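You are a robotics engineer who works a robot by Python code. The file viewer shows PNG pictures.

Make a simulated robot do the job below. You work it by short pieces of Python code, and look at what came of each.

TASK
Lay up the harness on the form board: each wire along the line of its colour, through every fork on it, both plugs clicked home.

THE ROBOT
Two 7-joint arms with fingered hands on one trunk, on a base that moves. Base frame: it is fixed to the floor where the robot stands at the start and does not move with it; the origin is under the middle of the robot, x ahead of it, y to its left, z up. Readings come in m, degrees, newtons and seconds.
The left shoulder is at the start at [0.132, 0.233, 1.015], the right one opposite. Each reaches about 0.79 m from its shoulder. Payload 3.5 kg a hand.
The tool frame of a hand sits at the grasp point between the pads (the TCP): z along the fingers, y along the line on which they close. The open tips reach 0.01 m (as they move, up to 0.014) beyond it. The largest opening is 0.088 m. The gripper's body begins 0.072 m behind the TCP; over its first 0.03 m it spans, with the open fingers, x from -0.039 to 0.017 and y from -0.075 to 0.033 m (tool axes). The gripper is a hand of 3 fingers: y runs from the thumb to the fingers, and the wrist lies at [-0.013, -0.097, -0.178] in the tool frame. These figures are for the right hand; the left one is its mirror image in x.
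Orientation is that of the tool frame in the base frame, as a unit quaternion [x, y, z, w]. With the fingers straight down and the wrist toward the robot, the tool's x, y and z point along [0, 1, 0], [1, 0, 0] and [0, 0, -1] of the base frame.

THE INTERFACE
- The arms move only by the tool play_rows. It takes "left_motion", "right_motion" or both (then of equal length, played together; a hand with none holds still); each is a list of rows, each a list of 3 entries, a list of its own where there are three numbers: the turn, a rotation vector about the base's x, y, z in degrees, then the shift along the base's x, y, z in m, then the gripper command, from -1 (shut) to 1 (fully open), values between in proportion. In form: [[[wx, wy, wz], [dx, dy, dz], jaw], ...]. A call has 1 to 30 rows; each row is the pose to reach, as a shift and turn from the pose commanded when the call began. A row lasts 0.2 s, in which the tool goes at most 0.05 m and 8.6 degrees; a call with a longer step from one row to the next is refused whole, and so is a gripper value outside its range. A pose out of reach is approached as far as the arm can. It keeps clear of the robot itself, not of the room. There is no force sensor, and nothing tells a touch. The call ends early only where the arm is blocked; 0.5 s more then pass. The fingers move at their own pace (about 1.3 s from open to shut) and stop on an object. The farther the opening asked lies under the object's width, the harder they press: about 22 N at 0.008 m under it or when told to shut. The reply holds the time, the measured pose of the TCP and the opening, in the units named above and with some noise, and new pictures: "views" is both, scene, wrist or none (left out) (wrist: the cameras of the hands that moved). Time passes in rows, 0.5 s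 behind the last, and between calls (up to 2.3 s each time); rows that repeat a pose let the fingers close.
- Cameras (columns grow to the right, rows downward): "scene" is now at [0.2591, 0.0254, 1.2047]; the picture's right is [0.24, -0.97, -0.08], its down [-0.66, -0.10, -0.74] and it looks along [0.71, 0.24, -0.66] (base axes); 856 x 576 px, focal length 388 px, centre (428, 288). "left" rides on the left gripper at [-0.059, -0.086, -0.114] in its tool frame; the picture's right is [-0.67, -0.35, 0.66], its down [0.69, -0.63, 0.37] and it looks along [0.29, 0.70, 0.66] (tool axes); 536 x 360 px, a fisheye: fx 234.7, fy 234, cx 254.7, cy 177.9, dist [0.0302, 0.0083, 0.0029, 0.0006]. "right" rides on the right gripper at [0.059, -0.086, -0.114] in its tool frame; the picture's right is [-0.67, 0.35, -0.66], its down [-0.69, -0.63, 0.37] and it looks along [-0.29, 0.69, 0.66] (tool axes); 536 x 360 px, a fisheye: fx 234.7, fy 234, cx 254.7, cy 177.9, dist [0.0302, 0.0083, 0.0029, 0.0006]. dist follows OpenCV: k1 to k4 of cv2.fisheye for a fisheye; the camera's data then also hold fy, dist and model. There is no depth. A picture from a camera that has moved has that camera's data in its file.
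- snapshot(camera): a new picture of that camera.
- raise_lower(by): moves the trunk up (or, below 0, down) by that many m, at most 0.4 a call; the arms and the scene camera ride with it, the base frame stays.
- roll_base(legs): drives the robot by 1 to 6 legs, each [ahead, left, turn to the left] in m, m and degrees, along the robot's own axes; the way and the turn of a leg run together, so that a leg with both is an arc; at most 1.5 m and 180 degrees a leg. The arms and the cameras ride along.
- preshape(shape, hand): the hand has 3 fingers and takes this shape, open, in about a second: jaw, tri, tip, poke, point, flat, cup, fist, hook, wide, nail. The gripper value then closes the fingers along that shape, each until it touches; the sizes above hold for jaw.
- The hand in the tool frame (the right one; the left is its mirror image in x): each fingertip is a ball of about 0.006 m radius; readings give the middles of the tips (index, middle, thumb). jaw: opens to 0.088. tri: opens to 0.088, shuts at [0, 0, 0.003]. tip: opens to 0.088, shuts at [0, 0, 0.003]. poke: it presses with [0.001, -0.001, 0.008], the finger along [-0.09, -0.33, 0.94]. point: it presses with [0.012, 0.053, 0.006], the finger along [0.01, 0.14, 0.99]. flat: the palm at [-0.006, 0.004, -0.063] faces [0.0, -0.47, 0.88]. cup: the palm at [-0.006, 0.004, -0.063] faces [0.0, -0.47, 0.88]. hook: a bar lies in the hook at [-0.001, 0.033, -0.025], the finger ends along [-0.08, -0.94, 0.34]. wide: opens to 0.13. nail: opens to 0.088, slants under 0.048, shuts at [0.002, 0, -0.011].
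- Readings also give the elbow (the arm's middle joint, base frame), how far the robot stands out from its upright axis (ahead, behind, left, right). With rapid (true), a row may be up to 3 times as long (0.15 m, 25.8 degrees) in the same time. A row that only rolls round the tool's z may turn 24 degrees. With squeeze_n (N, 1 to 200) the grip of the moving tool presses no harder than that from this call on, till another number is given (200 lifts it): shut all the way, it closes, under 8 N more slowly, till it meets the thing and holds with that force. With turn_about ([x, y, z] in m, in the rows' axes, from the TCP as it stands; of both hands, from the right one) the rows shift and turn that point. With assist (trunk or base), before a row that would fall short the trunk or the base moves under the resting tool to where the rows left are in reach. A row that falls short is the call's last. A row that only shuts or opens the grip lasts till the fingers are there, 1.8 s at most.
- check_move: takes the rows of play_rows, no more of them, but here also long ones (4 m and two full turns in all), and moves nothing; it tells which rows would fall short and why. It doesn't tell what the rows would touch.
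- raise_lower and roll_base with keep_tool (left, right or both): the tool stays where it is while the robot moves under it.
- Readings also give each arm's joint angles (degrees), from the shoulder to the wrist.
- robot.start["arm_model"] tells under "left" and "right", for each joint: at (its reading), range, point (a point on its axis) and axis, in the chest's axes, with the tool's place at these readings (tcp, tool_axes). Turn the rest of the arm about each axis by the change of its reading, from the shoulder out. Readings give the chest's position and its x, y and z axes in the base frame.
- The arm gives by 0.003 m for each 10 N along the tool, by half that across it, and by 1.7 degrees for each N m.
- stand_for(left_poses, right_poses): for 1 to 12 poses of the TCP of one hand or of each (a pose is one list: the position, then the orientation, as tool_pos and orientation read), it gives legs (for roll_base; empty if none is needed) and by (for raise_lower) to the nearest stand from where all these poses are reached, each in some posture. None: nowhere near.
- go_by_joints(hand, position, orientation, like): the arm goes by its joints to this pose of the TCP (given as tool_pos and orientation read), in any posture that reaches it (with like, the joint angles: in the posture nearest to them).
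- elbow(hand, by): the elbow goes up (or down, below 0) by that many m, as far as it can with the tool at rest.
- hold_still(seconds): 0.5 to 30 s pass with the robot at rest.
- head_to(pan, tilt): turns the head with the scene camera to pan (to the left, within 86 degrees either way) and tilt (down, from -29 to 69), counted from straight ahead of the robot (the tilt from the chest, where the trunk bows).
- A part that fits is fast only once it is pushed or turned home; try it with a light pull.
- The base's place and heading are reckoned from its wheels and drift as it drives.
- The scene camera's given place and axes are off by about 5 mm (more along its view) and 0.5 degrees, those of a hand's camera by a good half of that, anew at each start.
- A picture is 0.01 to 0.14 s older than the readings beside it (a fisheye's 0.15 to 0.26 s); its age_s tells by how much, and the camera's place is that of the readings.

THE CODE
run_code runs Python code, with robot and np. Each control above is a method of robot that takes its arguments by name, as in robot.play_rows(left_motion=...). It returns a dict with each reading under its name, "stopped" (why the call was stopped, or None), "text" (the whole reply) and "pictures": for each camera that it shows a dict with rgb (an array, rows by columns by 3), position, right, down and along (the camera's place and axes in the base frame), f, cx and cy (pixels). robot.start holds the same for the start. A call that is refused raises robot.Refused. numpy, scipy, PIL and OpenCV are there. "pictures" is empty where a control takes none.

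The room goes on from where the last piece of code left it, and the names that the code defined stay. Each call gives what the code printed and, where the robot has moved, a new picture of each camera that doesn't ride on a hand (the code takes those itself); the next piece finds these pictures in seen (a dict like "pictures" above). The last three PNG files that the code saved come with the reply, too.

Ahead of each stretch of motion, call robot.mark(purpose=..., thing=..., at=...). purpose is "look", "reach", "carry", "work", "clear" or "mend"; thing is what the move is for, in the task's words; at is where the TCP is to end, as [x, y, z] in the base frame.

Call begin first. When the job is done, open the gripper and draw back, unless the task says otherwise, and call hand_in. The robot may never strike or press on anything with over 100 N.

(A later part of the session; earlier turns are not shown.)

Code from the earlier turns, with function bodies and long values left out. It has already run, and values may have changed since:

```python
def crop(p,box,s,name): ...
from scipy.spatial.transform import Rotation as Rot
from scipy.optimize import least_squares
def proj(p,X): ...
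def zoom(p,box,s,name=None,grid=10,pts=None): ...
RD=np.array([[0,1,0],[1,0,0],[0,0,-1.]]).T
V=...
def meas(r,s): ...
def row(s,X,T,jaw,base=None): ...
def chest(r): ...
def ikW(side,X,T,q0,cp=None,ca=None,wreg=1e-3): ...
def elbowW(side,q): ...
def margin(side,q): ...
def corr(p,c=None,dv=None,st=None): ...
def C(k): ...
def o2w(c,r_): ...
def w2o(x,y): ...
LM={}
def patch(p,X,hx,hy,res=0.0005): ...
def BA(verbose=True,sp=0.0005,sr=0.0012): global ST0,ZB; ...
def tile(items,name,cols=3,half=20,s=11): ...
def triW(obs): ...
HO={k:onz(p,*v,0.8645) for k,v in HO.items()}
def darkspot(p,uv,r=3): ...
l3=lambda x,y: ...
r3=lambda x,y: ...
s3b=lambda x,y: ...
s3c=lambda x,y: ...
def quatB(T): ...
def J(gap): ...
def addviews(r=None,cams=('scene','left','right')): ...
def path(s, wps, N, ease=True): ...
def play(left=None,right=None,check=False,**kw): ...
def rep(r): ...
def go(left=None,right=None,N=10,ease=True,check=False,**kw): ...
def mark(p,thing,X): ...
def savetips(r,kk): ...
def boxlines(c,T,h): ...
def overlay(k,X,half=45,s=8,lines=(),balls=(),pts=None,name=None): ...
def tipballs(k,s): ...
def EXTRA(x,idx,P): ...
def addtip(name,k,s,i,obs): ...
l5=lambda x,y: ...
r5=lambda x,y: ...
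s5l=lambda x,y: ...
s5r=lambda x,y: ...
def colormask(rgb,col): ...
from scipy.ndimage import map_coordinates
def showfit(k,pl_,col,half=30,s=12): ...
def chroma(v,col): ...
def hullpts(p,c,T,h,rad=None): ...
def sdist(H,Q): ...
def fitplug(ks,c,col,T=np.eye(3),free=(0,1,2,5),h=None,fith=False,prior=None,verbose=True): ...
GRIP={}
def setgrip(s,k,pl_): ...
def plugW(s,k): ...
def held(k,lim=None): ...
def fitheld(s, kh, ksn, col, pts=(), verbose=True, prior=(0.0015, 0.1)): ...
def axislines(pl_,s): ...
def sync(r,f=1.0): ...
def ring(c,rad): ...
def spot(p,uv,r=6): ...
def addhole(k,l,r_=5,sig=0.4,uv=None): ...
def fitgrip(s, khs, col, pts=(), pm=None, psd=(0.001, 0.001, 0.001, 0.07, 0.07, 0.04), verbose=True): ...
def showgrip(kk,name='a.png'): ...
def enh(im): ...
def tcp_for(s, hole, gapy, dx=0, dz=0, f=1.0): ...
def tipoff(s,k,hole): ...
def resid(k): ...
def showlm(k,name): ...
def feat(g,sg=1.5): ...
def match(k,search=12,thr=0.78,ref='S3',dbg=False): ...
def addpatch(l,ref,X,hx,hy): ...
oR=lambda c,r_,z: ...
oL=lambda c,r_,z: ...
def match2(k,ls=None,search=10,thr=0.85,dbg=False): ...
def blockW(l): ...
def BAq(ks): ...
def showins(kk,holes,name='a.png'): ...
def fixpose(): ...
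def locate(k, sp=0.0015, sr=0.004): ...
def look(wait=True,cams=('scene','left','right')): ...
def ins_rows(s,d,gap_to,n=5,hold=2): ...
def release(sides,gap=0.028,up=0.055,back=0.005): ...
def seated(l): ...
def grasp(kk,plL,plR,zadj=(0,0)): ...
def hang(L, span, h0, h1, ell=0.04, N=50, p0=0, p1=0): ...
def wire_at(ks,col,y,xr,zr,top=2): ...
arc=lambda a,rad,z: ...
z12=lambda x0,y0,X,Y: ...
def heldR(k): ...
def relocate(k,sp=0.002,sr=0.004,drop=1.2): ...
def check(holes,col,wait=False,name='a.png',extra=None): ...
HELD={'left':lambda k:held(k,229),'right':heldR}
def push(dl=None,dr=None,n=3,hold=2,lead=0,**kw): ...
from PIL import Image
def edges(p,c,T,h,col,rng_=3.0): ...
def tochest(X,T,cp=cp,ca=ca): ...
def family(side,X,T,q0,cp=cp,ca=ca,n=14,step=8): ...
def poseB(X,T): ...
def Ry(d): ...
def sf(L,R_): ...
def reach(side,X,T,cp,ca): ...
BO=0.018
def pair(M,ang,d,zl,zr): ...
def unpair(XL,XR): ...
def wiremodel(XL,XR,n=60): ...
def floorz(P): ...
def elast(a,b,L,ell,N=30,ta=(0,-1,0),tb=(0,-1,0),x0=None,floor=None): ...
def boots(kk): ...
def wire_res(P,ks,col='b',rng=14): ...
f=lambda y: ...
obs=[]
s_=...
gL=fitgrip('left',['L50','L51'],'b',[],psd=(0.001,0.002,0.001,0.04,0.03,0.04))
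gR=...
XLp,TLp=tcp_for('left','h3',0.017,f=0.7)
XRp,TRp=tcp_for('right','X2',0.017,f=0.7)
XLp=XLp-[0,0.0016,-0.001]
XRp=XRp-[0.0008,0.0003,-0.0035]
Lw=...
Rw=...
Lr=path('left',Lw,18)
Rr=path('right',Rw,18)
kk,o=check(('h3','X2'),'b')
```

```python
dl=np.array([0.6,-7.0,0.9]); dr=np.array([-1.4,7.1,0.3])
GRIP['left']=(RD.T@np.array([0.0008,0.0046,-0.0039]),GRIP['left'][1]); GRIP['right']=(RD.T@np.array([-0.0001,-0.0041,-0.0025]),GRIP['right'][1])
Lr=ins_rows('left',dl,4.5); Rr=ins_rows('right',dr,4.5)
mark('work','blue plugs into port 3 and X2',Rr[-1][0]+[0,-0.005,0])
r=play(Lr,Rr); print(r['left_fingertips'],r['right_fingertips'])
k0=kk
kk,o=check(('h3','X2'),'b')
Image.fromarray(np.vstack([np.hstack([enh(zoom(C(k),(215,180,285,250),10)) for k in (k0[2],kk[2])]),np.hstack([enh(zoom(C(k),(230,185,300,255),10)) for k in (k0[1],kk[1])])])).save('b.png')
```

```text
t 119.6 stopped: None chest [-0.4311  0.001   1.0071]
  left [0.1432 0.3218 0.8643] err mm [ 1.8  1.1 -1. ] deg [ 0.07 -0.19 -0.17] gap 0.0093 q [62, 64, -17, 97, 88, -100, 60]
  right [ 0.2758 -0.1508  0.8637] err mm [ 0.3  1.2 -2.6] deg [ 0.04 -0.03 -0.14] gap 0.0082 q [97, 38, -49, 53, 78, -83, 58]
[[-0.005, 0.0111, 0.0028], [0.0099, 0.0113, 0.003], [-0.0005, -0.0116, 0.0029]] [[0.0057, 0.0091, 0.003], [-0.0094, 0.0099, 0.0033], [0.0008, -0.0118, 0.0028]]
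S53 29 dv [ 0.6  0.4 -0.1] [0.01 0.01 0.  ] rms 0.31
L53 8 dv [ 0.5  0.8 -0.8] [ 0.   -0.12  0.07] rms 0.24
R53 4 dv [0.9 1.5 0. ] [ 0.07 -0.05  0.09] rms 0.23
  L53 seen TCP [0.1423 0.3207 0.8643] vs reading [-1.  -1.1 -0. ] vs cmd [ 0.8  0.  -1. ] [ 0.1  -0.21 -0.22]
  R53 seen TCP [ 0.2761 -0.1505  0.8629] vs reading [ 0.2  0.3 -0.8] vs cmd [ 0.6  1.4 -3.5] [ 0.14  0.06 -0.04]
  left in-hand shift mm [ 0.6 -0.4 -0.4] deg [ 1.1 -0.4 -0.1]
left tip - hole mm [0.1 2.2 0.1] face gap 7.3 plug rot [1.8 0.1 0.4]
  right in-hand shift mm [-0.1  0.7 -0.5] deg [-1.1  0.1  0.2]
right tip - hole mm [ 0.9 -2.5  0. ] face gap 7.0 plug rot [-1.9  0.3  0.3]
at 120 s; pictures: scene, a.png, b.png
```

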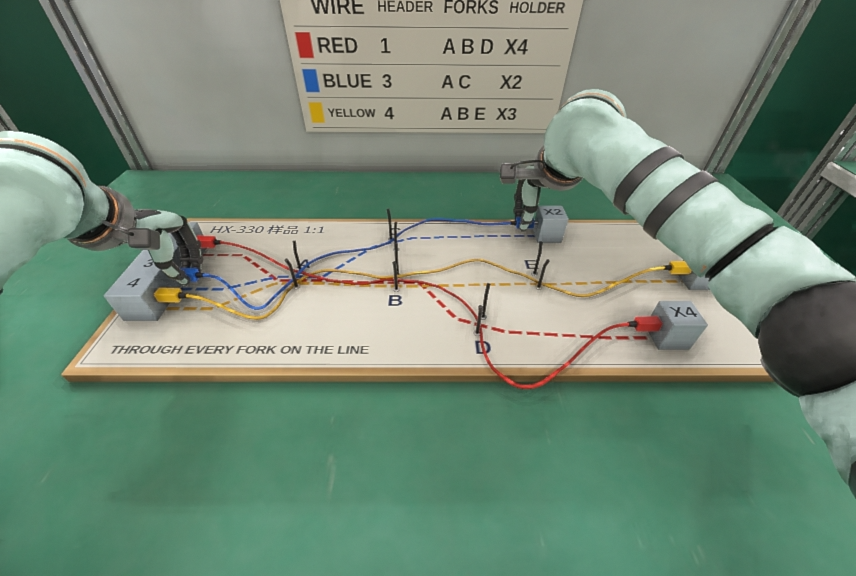

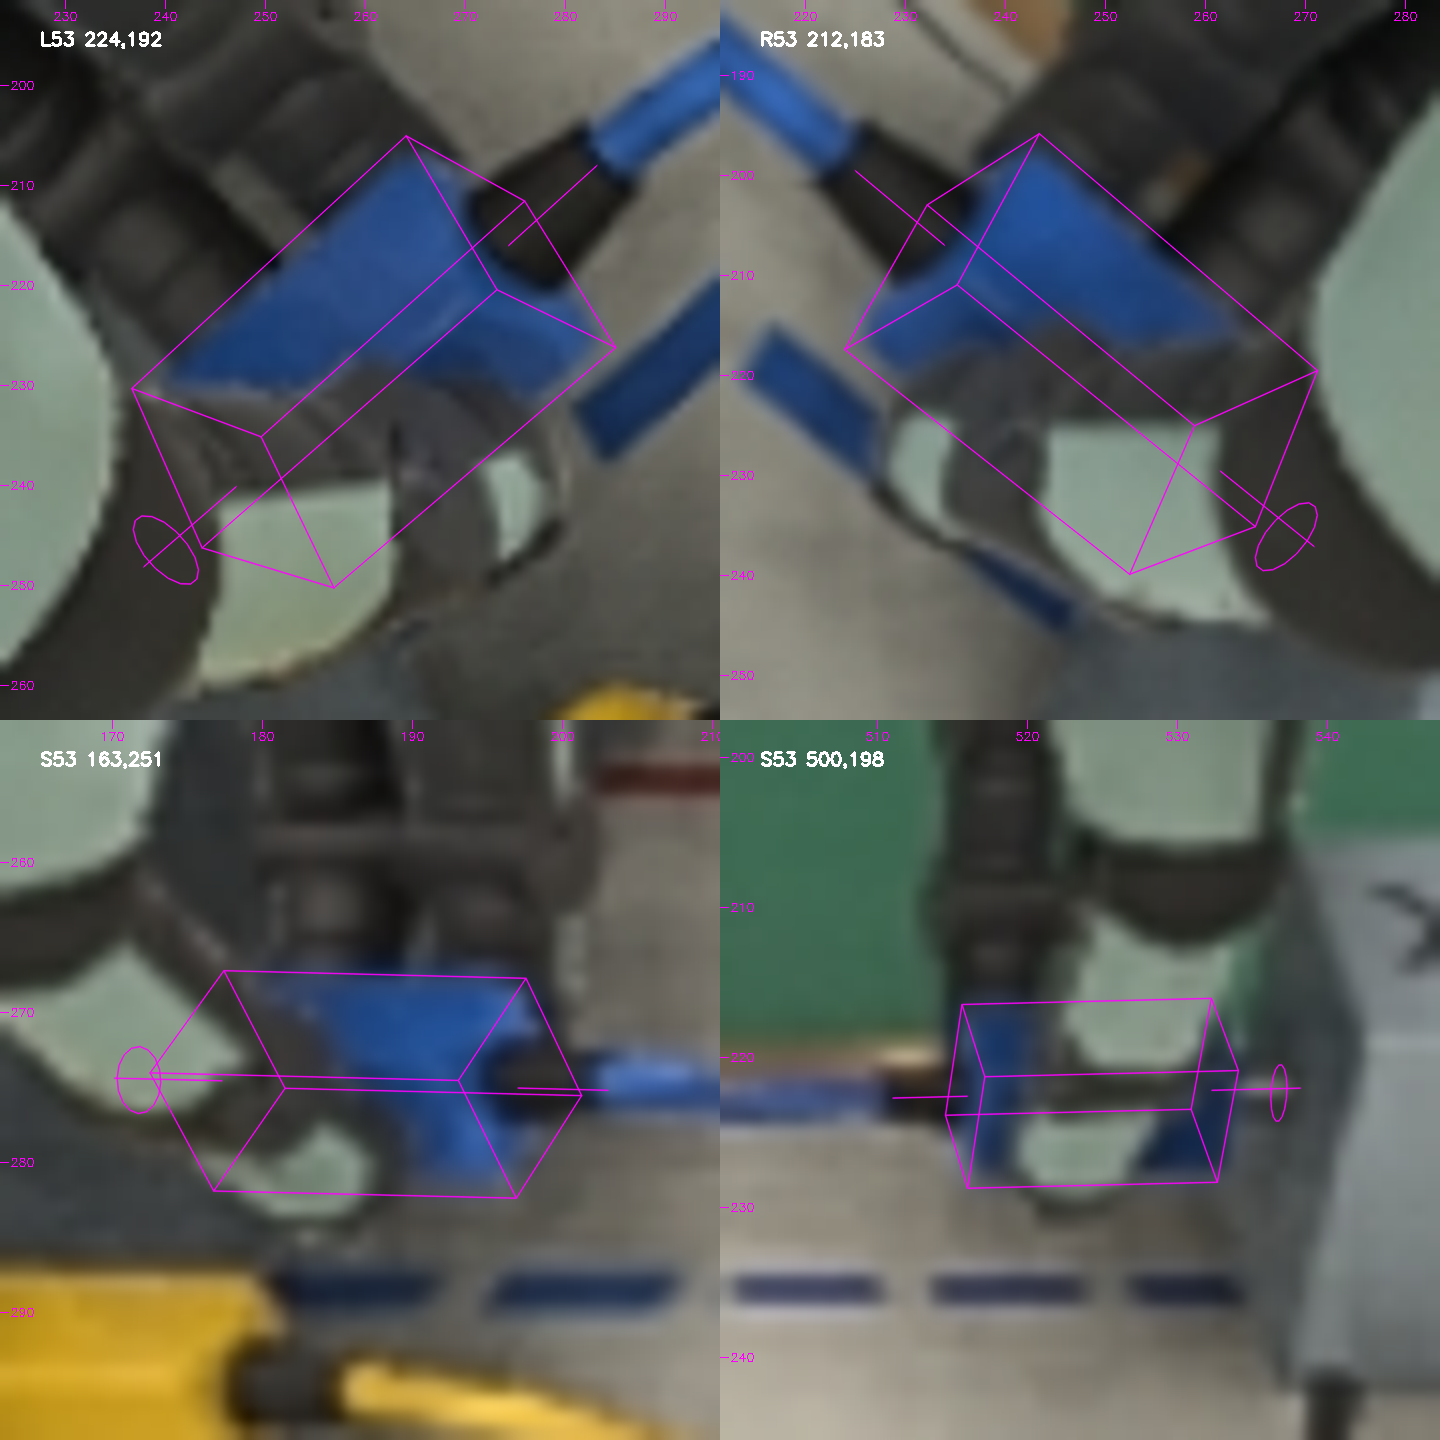

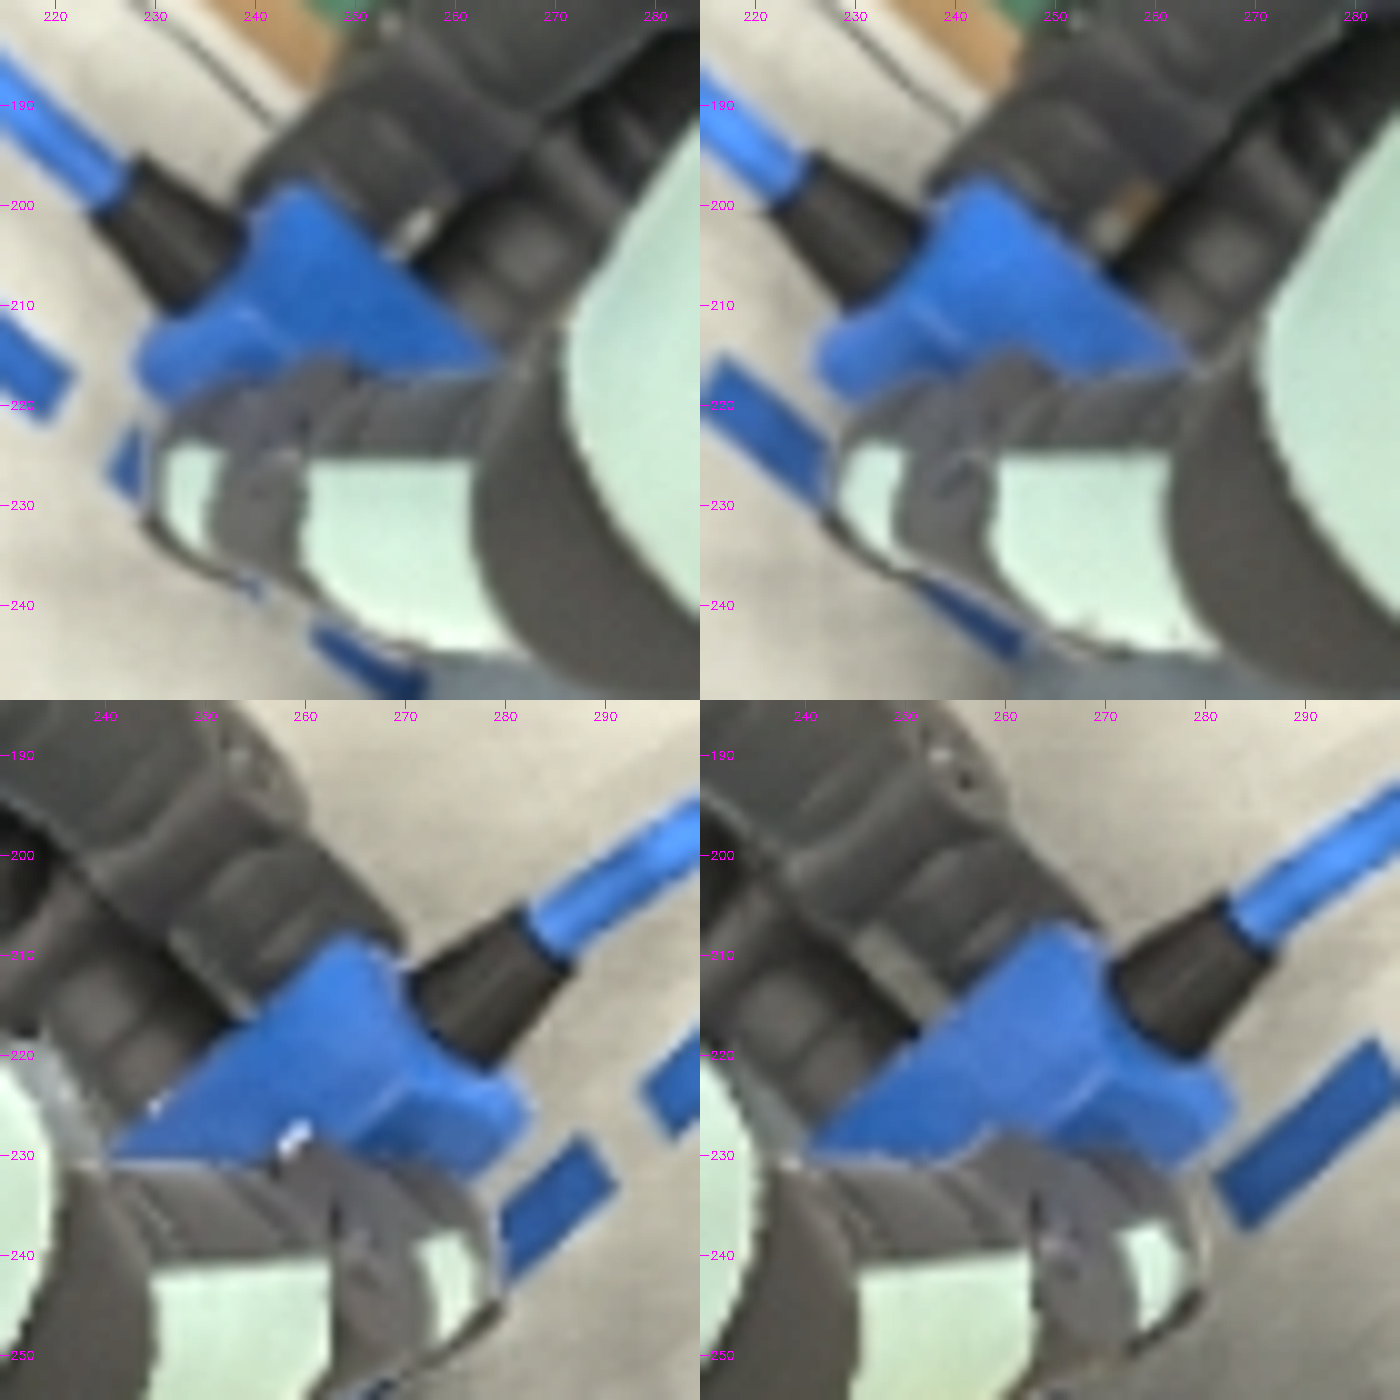

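```python
push((0,8.5,0),(-0.3,-8.5,0),n=4,hold=2,lead=1,squeeze_n=18)
k0=kk
kk,o=check(('h3','X2'),'b')
Image.fromarray(np.vstack([np.hstack([enh(zoom(C(k),(215,180,285,250),10)) for k in (k0[2],kk[2])]),np.hstack([enh(zoom(C(k),(230,185,300,255),10)) for k in (k0[1],kk[1])])])).save('b.png')
```

```text
t 121.2 stopped: None chest [-0.4311  0.0009  1.0071]
  left [0.1421 0.3291 0.8646] err mm [ 0.6 -0.1 -0.7] deg [ 0.07 -0.19 -0.27] gap 0.0088 q [61, 64, -16, 96, 88, -99, 59]
  right [ 0.2753 -0.1587  0.8636] err mm [ 0.1  1.8 -2.7] deg [0.29 0.01 0.02] gap 0.0066 q [97, 38, -49, 53, 78, -83, 58]
   [[-0.0062, 0.0107, 0.0036], [0.0086, 0.0103, 0.0027], [-0.001, -0.0101, 0.0018]] [[0.0068, 0.0088, 0.0026], [-0.0102, 0.0092, 0.0041], [0.0032, -0.0104, 0.0036]]
S54 28 dv [ 0.5  0.4 -0. ] [0.   0.01 0.  ] rms 0.29
L54 8 dv [-0.  -0.3 -0.3] [ 0.03 -0.05  0.04] rms 0.3
R54 4 dv [ 0.3  0.6 -1.8] [0.01 0.04 0.1 ] rms 0.25
  L54 seen TCP [0.1421 0.3286 0.8636] vs reading [-0.1 -0.5 -1. ] vs cmd [ 0.6 -0.6 -1.7] [-0.04 -0.23 -0.31]
  R54 seen TCP [ 0.2765 -0.1578  0.8633] vs reading [ 1.2  0.9 -0.3] vs cmd [ 1.3  2.7 -3.1] [0.29 0.08 0.02]
  left in-hand shift mm [ 1.3 -1.7 -0.3] deg [ 1.1 -0.7 -0.5]
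left tip - hole mm [ 0.7  8.7 -0.5] face gap 0.8 plug rot [ 1.6 -0.2 -0.1]
  right in-hand shift mm [ 0.3  3.3 -0.9] deg [-0.6 -0.  -2.2]
right tip - hole mm [ 0.8 -7.1 -0.2] face gap 2.4 plug rot [-1.3  0.4 -2.2]
at 121 s; pictures: scene, a.png, b.png
```

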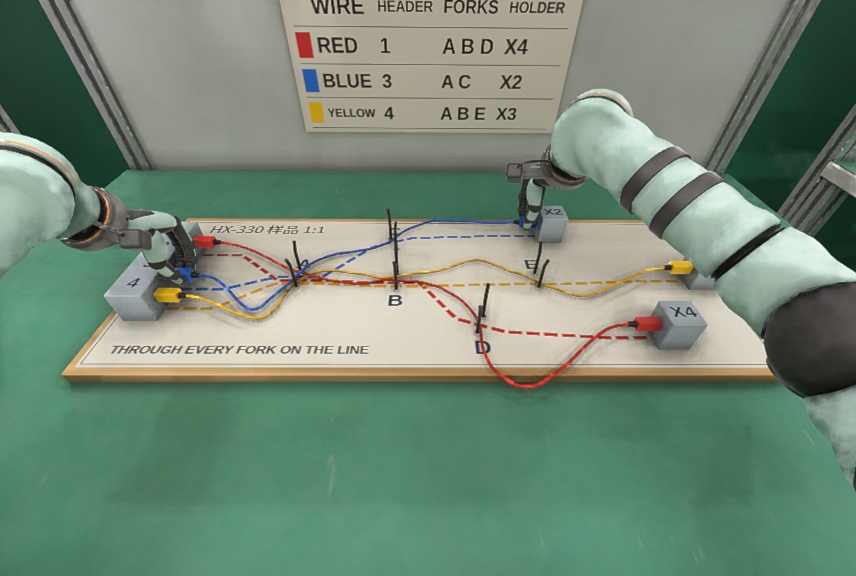

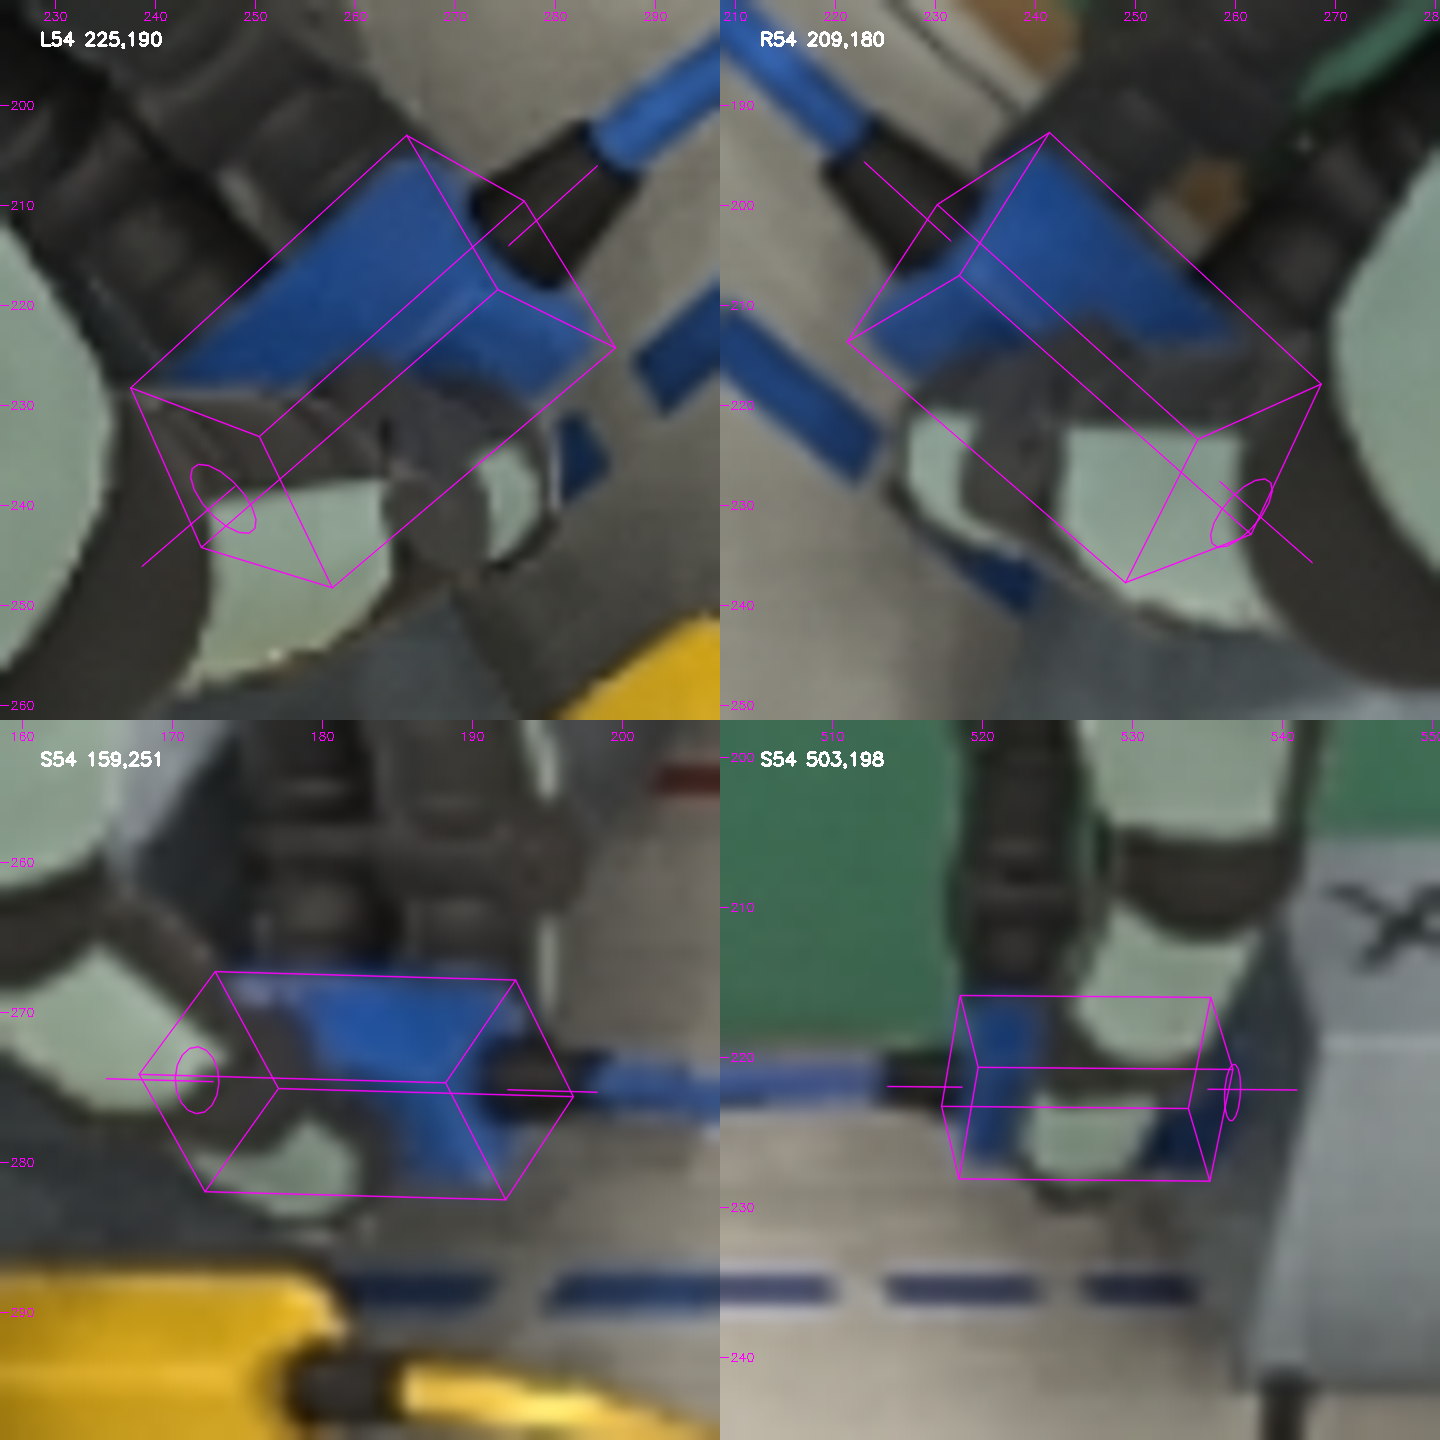

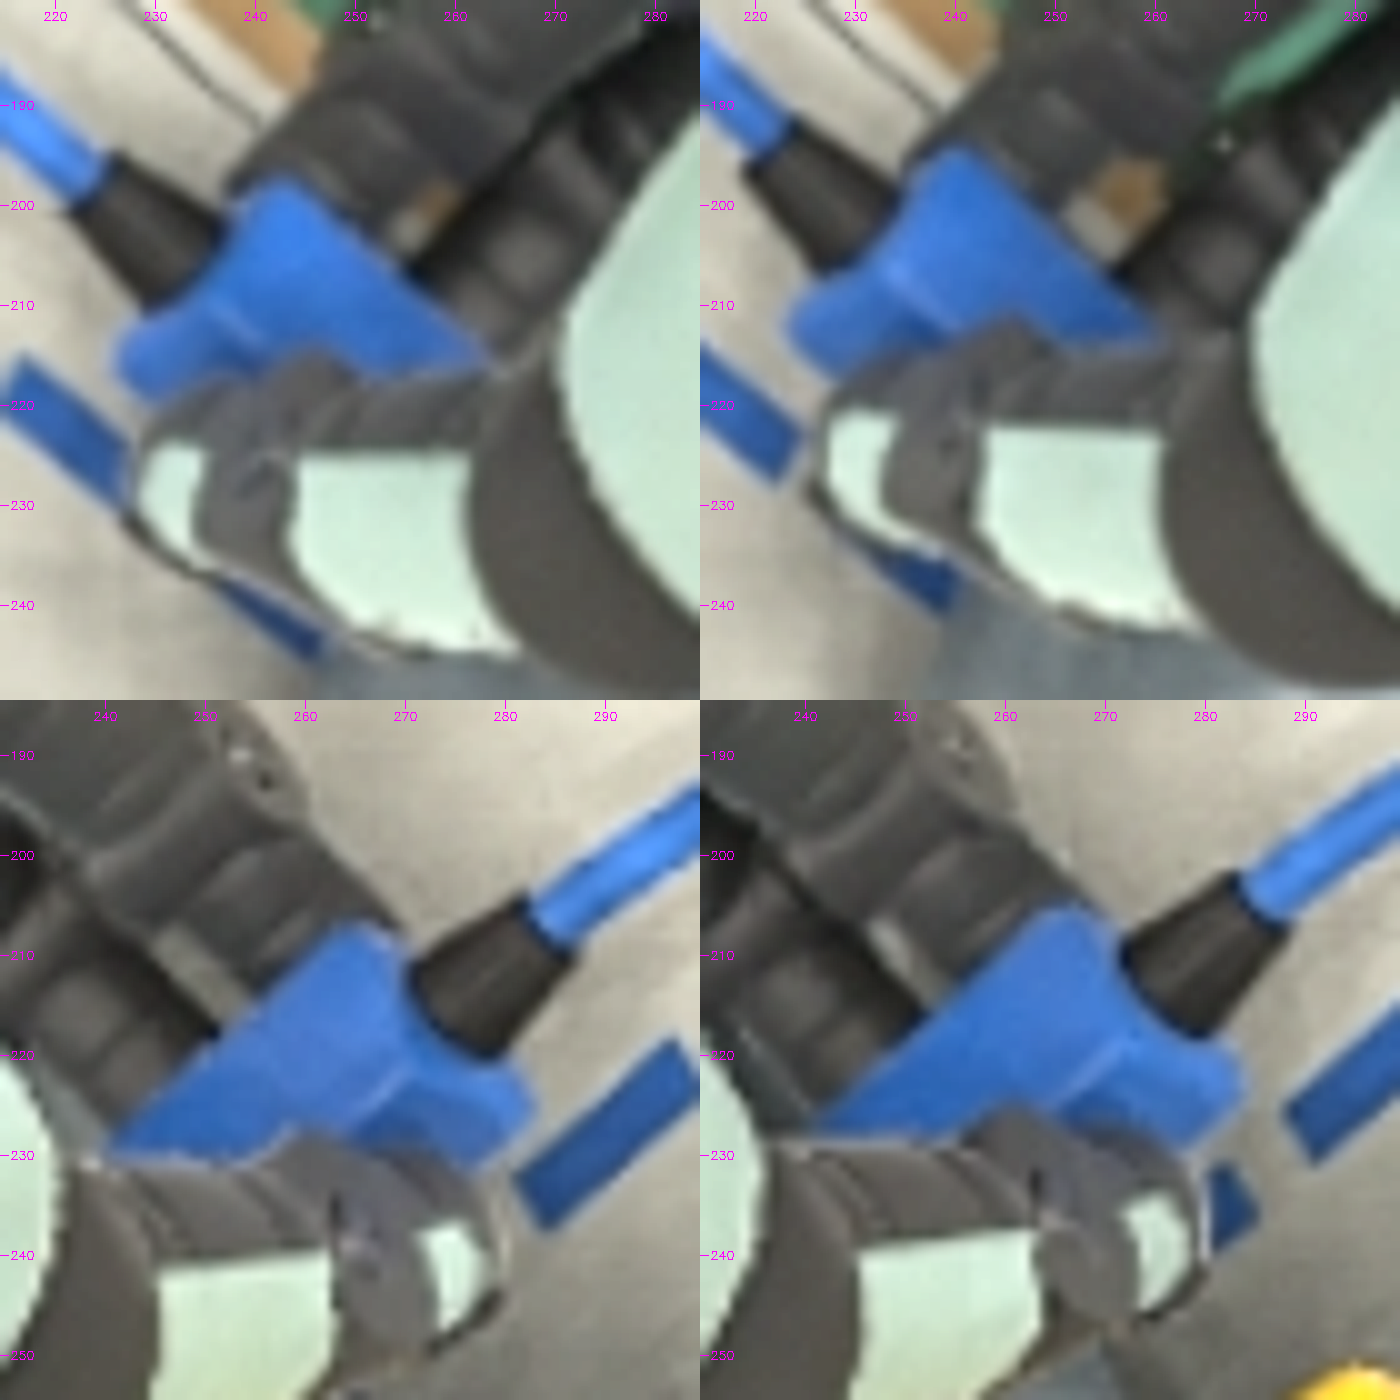

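```python
push((0,3.5,0.3),(-0.4,-5,0),n=2,hold=2)
k0=kk
kk,o=check(('h3','X2'),'b')
Image.fromarray(np.vstack([np.hstack([enh(zoom(C(k),(215,180,285,250),10)) for k in (k0[2],kk[2])]),np.hstack([enh(zoom(C(k),(230,185,300,255),10)) for k in (k0[1],kk[1])])])).save('b.png')
```

```text
t 122.5 stopped: None chest [-0.4311  0.001   1.0071]
  left [0.1422 0.3315 0.8637] err mm [ 0.7 -1.2 -1.9] deg [-0.18 -0.23 -0.43] gap 0.0086 q [62, 64, -16, 96, 88, -99, 58]
  right [ 0.2743 -0.1616  0.8634] err mm [-0.5  3.9 -2.9] deg [0.29 0.01 0.18] gap 0.0067 q [96, 39, -49, 53, 78, -83, 57]
   [[-0.0062, 0.0107, 0.0036], [0.0086, 0.0103, 0.0027], [-0.0021, -0.0104, 0.0032]] [[0.0049, 0.0083, 0.003], [-0.009, 0.0091, 0.0028], [0.0013, -0.0111, 0.0033]]
S55 29 dv [0.6 0.5 0. ] [ 0.    0.01 -0.  ] rms 0.29
L55 8 dv [-0.1  0.7 -0.5] [ 0.   -0.15  0.1 ] rms 0.29
R55 4 dv [-0.2  0.1 -1.4] [0.03 0.06 0.04] rms 0.24
  L55 seen TCP [0.1427 0.3299 0.8639] vs reading [ 0.6 -1.6  0.2] vs cmd [ 1.2 -2.8 -1.7] [-0.01 -0.15 -0.35]
  R55 seen TCP [ 0.276  -0.1612  0.8635] vs reading [1.7 0.4 0.1] vs cmd [ 1.2  4.3 -2.8] [0.27 0.14 0.13]
  left in-hand shift mm [ 0.6 -3.2  0.2] deg [ 0.1 -0.1  0.9]
left tip - hole mm [ 0.1  8.6 -0. ] face gap 0.9 plug rot [0.7 0.6 1.2]
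  right in-hand shift mm [-0.5  1.2 -0.7] deg [-0.5 -0.1  0.3]
right tip - hole mm [  0.6 -12.6   0.2] face gap -3.1 plug rot [-1.2  0.2  0.5]
at 122 s; pictures: scene, a.png, b.png
```

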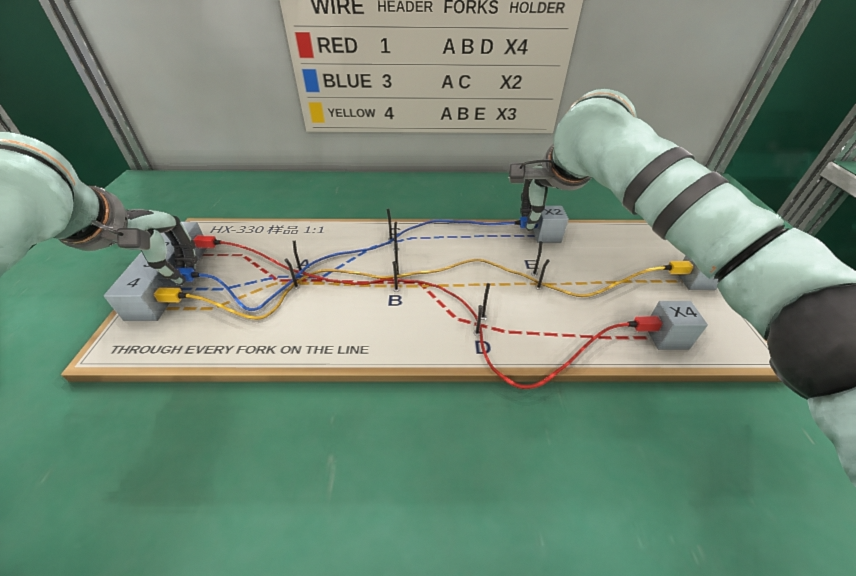

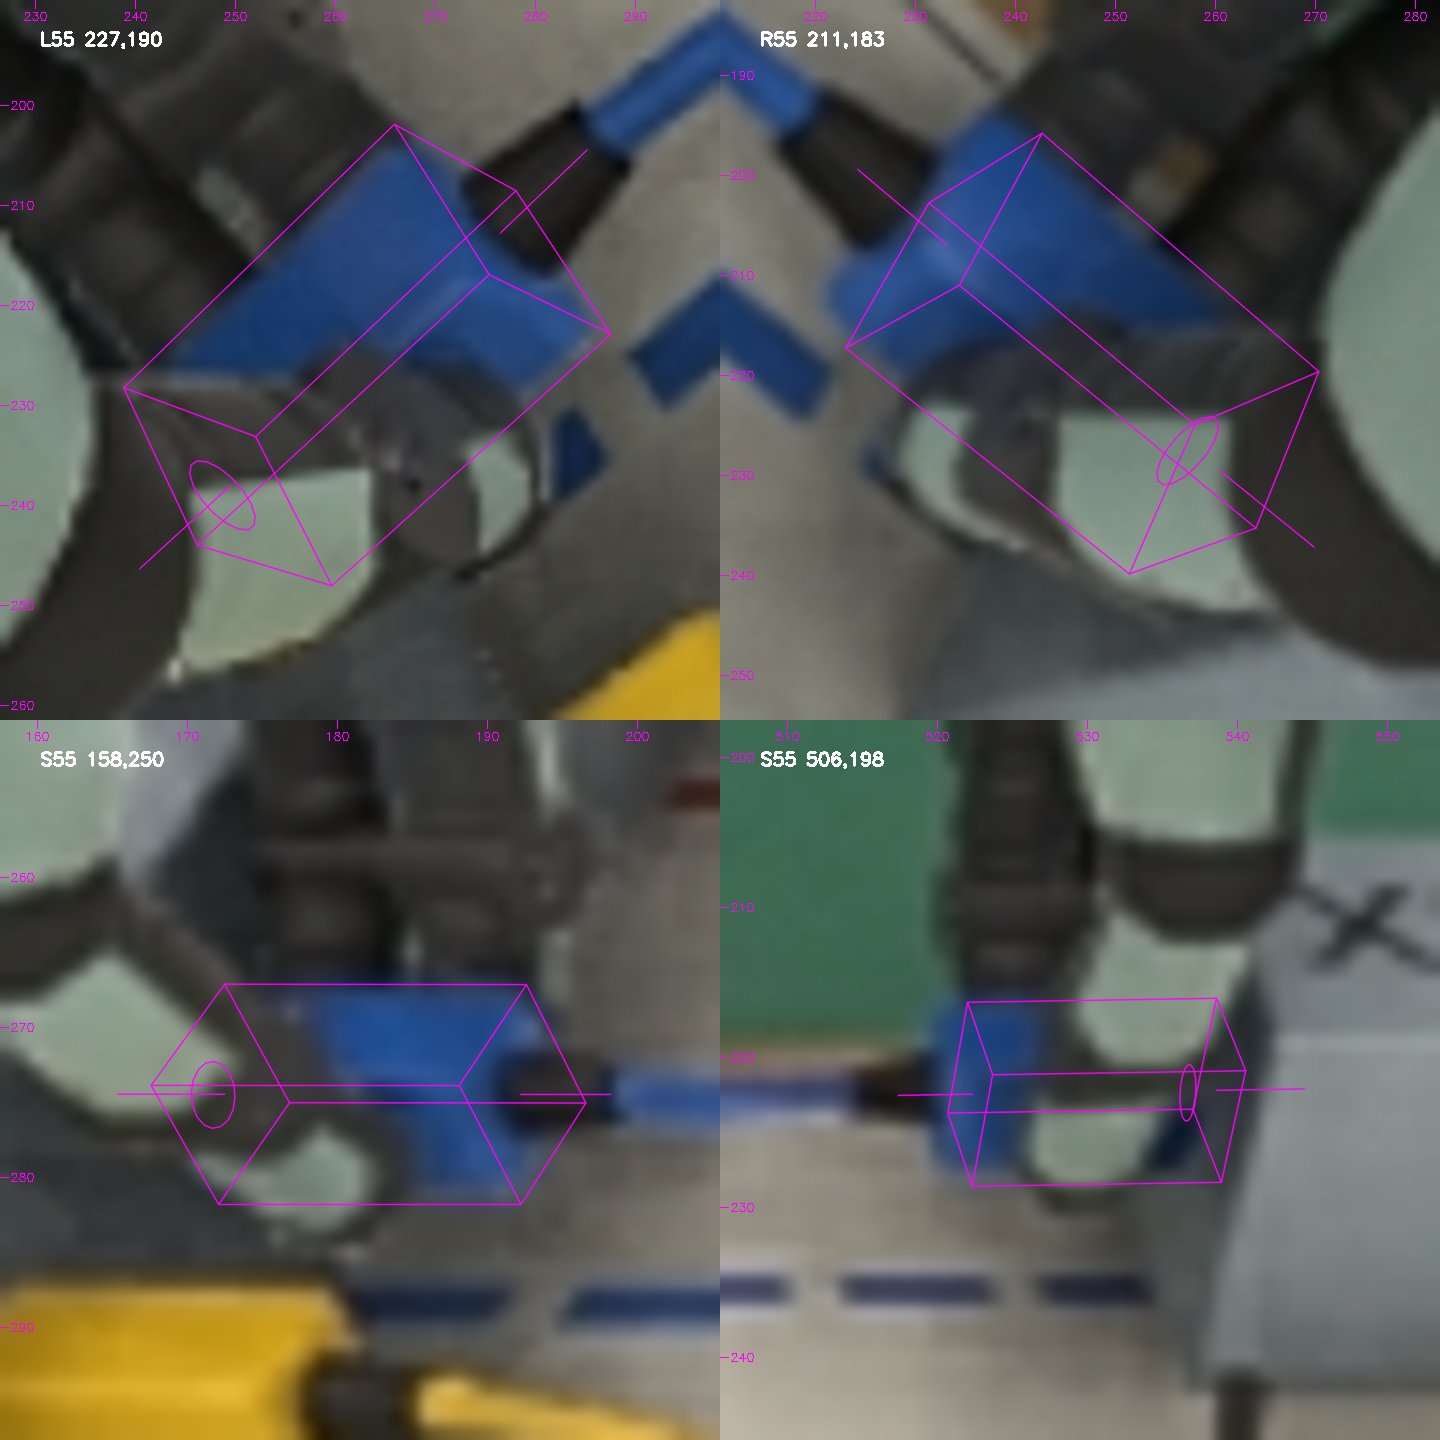

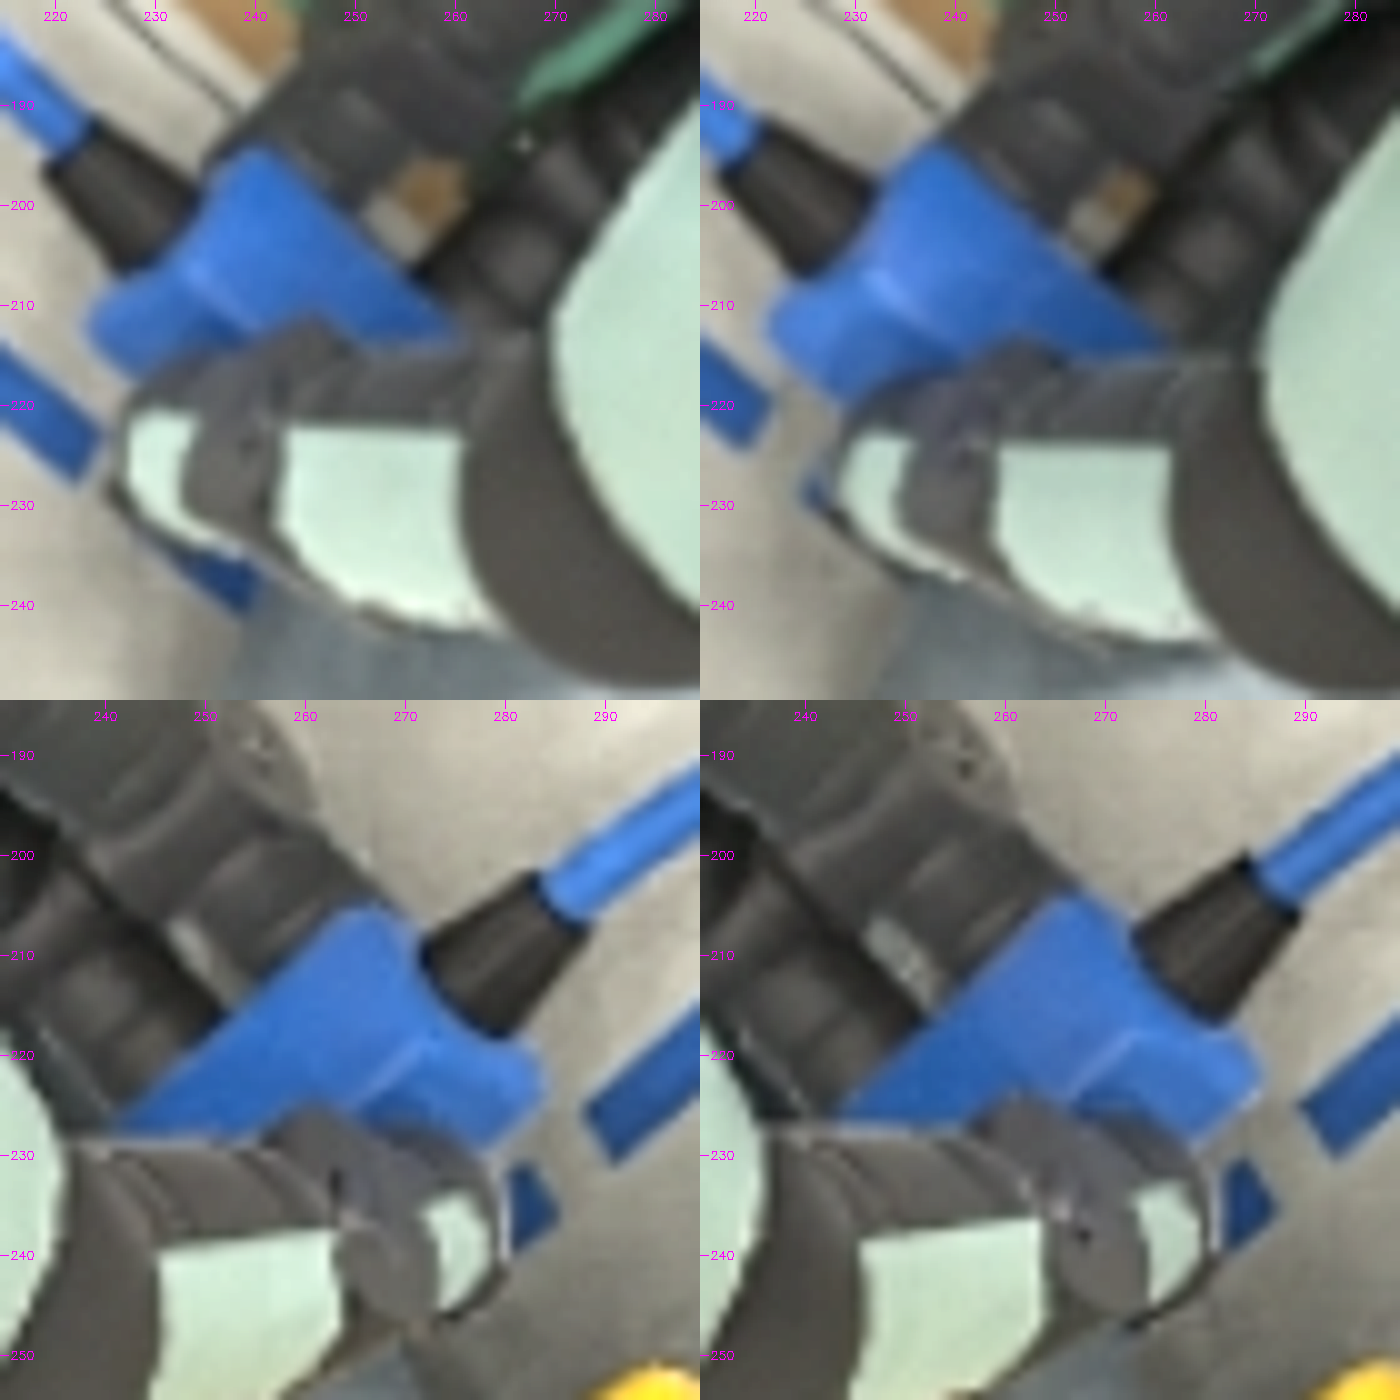

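```python
for k in ('R54','R55'):
    f=fitplug([k],seated('X2')[0]+[0,0.001,0],'b',free=(0,1,5),prior=[.001,.004,.001,.1,.1,.03,.002,.002,.002]); print('gap',np.round((f[0]-seated('X2')[0])*1000,1))
setgrip('right','R55',f)
f2=fitplug(['L55'],seated('h3')[0],'b',free=(0,1,5),prior=[.001,.004,.001,.1,.1,.03,.002,.002,.002]); print('gap',np.round((f2[0]-seated('h3')[0])*1000,1)); setgrip('left','L55',f2)
showins(kk,('h3','X2'))
def bootend(k,l,col='b'):
    # place along y where the wire's colour gives way to the black boot
    sg=1 if l[0]=='h' else -1; d=np.arange(0.028,0.046,0.0001); Pp=HO[l]-np.outer(d,[0,sg,0]); p=C(k); uv=proj(p,Pp)
    g=p['rgb'].astype(np.float32)[...,{'b':2,'r':0,'y':0}[col]]; v=np.max([map_coordinates(g,[uv[:,1]+o_,uv[:,0]],order=1) for o_ in (-0.4,0,0.4)],0)
    i0=v[:90].argmin(); hi=np.median(v[-50:]); j=i0+np.argmax(v[i0:]>(v[i0]+hi)/2); return round(d[j]*1000,1)
for k in ('S53','S54','S55'): print(k,[(l,bootend(k,l,c)) for l,c in (('X2','b'),('X3','y'),('X4','r'),('h3','b'),('h4','y'),('h1','r'))])
```

```text
['R54'] [65] c [ 0.2761 -0.1582  0.8605] rot [ 0.   0.  -1.6] h [0.007  0.0133 0.007 ] rms 0.19
gap [1.1 2.6 0. ]
['R55'] [70] c [ 0.2751 -0.16    0.8605] rot [0.  0.  0.9] h [0.007  0.0133 0.007 ] rms 0.25
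gap [0.1 0.8 0. ]
right [ 0.001  -0.0009  0.0031]
['L55'] [77] c [0.1439 0.331  0.8605] rot [0.  0.  0.8] h [0.007  0.0133 0.007 ] rms 0.19
gap [ 0.3 -1.   0. ]
left [0.0012 0.0011 0.0034]
S53 [('X2', np.float64(42.1)), ('X3', np.float64(34.9)), ('X4', np.float64(36.2)), ('h3', np.float64(40.9)), ('h4', np.float64(35.5)), ('h1', np.float64(35.1))]
S54 [('X2', np.float64(37.7)), ('X3', np.float64(34.7)), ('X4', np.float64(36.4)), ('h3', np.float64(35.3)), ('h4', np.float64(35.7)), ('h1', np.float64(35.5))]
S55 [('X2', np.float64(35.9)), ('X3', np.float64(34.7)), ('X4', np.float64(36.2)), ('h3', np.float64(35.8)), ('h4', np.float64(35.5)), ('h1', np.float64(35.5))]
at 122 s; pictures: a.png
```

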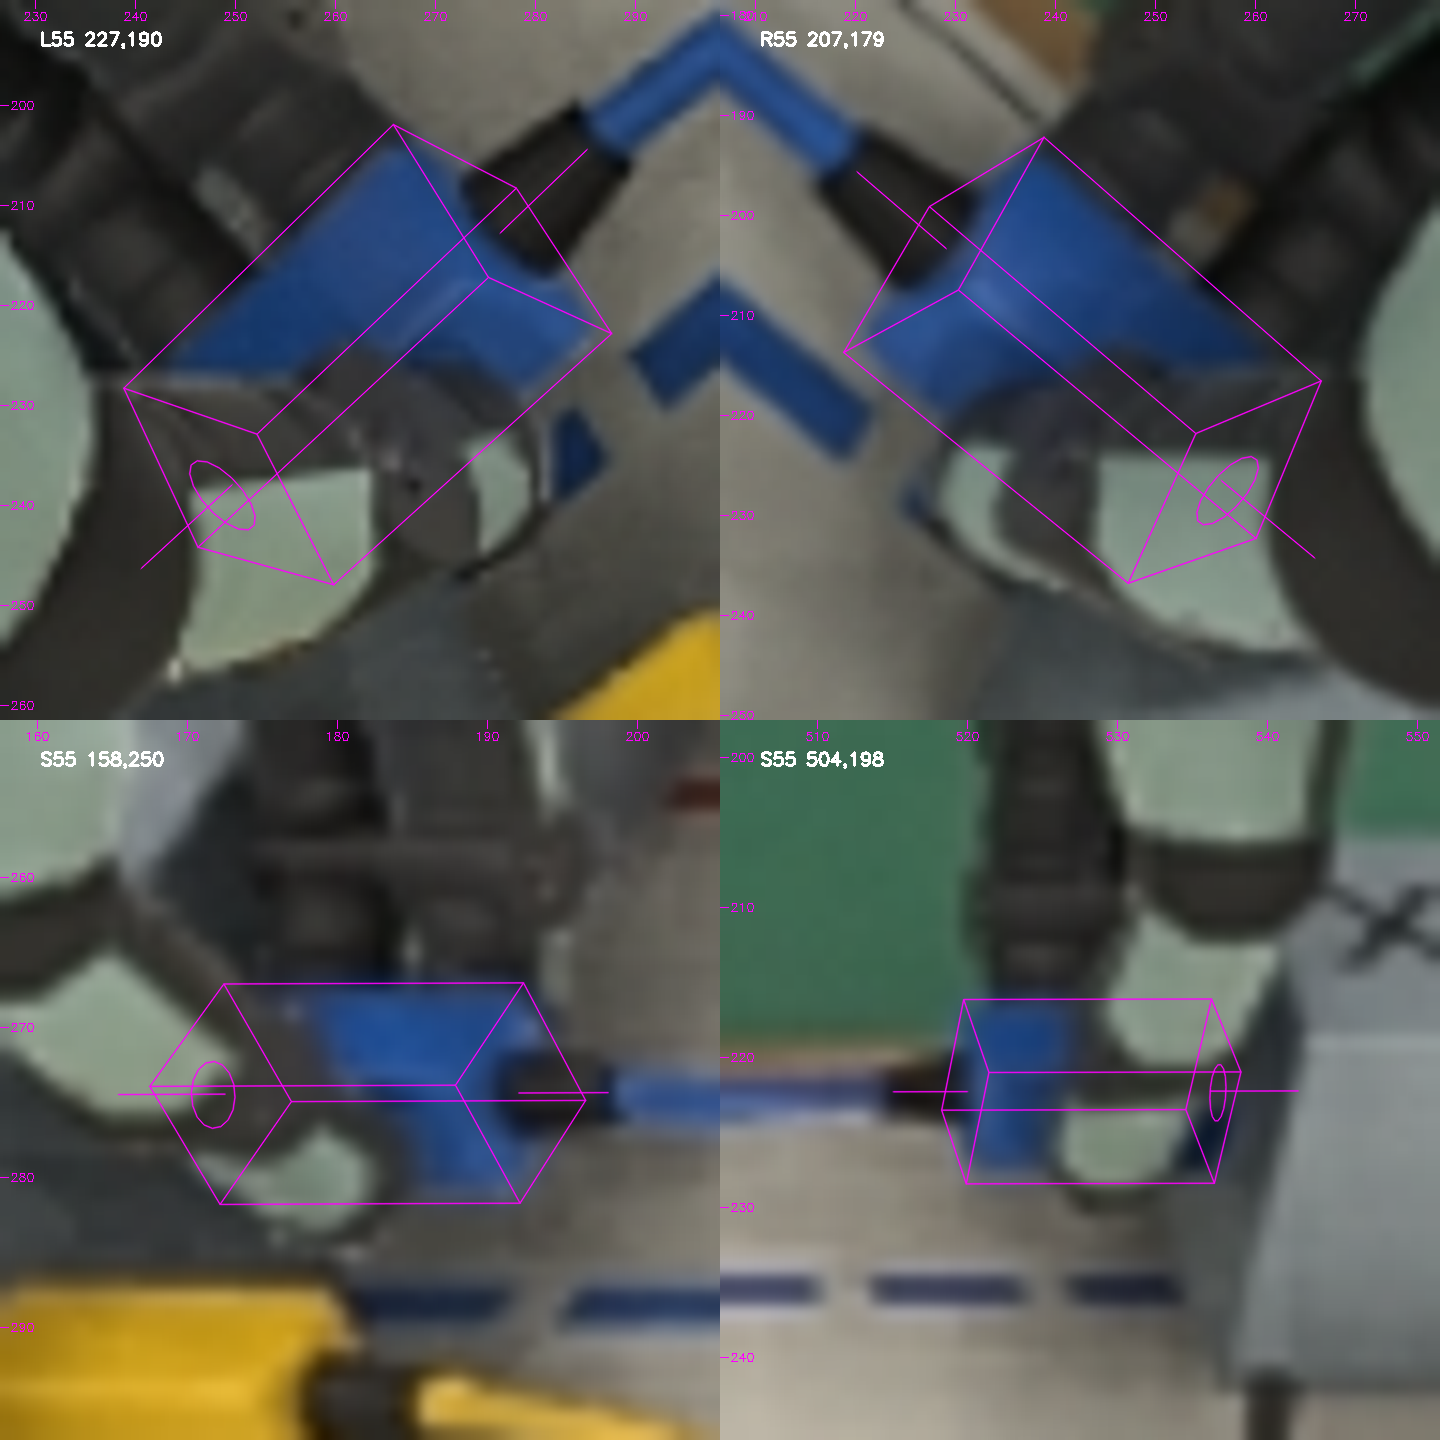

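```python
push(None,(0,-2.2,0),n=1,hold=2)
kk,o=check(('h3','X2'),'b'); print([(l,bootend(kk[0],l,c)) for l,c in (('X2','b'),('h3','b'))])
```

```text
t 123.2 stopped: None chest [-0.4308  0.0011  1.007 ]
  left [0.1422 0.3315 0.8636] err mm [ 0.7 -1.2 -2. ] deg [-0.18 -0.23 -0.43] gap 0.0087 q [62, 64, -16, 96, 88, -99, 58]
  right [ 0.2747 -0.1628  0.863 ] err mm [-0.1  4.8 -3.3] deg [ 0.36 -0.08  0.18] gap 0.0067 q [96, 39, -48, 54, 79, -83, 57]
   [[-0.0062, 0.0107, 0.0036], [0.0086, 0.0103, 0.0027], [-0.0021, -0.0104, 0.0032]] [[0.0076, 0.0078, 0.003], [-0.009, 0.0091, 0.0028], [0.0013, -0.0111, 0.0033]]
S56 29 dv [ 0.5  0.5 -0.1] [0. 0. 0.] rms 0.32
L56 8 dv [-0.1  0.8 -0.5] [ 0.   -0.15  0.08] rms 0.29
R56 4 dv [-0.6  0.2 -0.9] [0.05 0.07 0.03] rms 0.23
  L56 seen TCP [0.1428 0.33   0.8639] vs reading [ 0.6 -1.5  0.3] vs cmd [ 1.3 -2.7 -1.7] [-0.04 -0.15 -0.38]
  R56 seen TCP [ 0.2757 -0.1612  0.8636] vs reading [1.  1.6 0.6] vs cmd [ 0.9  6.5 -2.7] [0.33 0.09 0.22]
  left in-hand shift mm [-0. -0.  0.] deg [0.6 0.3 0.1]
left tip - hole mm [-0.1  8.5  0.2] face gap 1.0 plug rot [0.6 0.3 0.9]
  right in-hand shift mm [ 1.  -0.2 -0.9] deg [-0.5 -0.7 -0.7]
right tip - hole mm [ 0.9 -8.9 -0.6] face gap 0.6 plug rot [-0.5 -0.8  0.2]
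[('X2', np.float64(35.9)), ('h3', np.float64(35.7))]
at 123 s; pictures: scene, a.png
```

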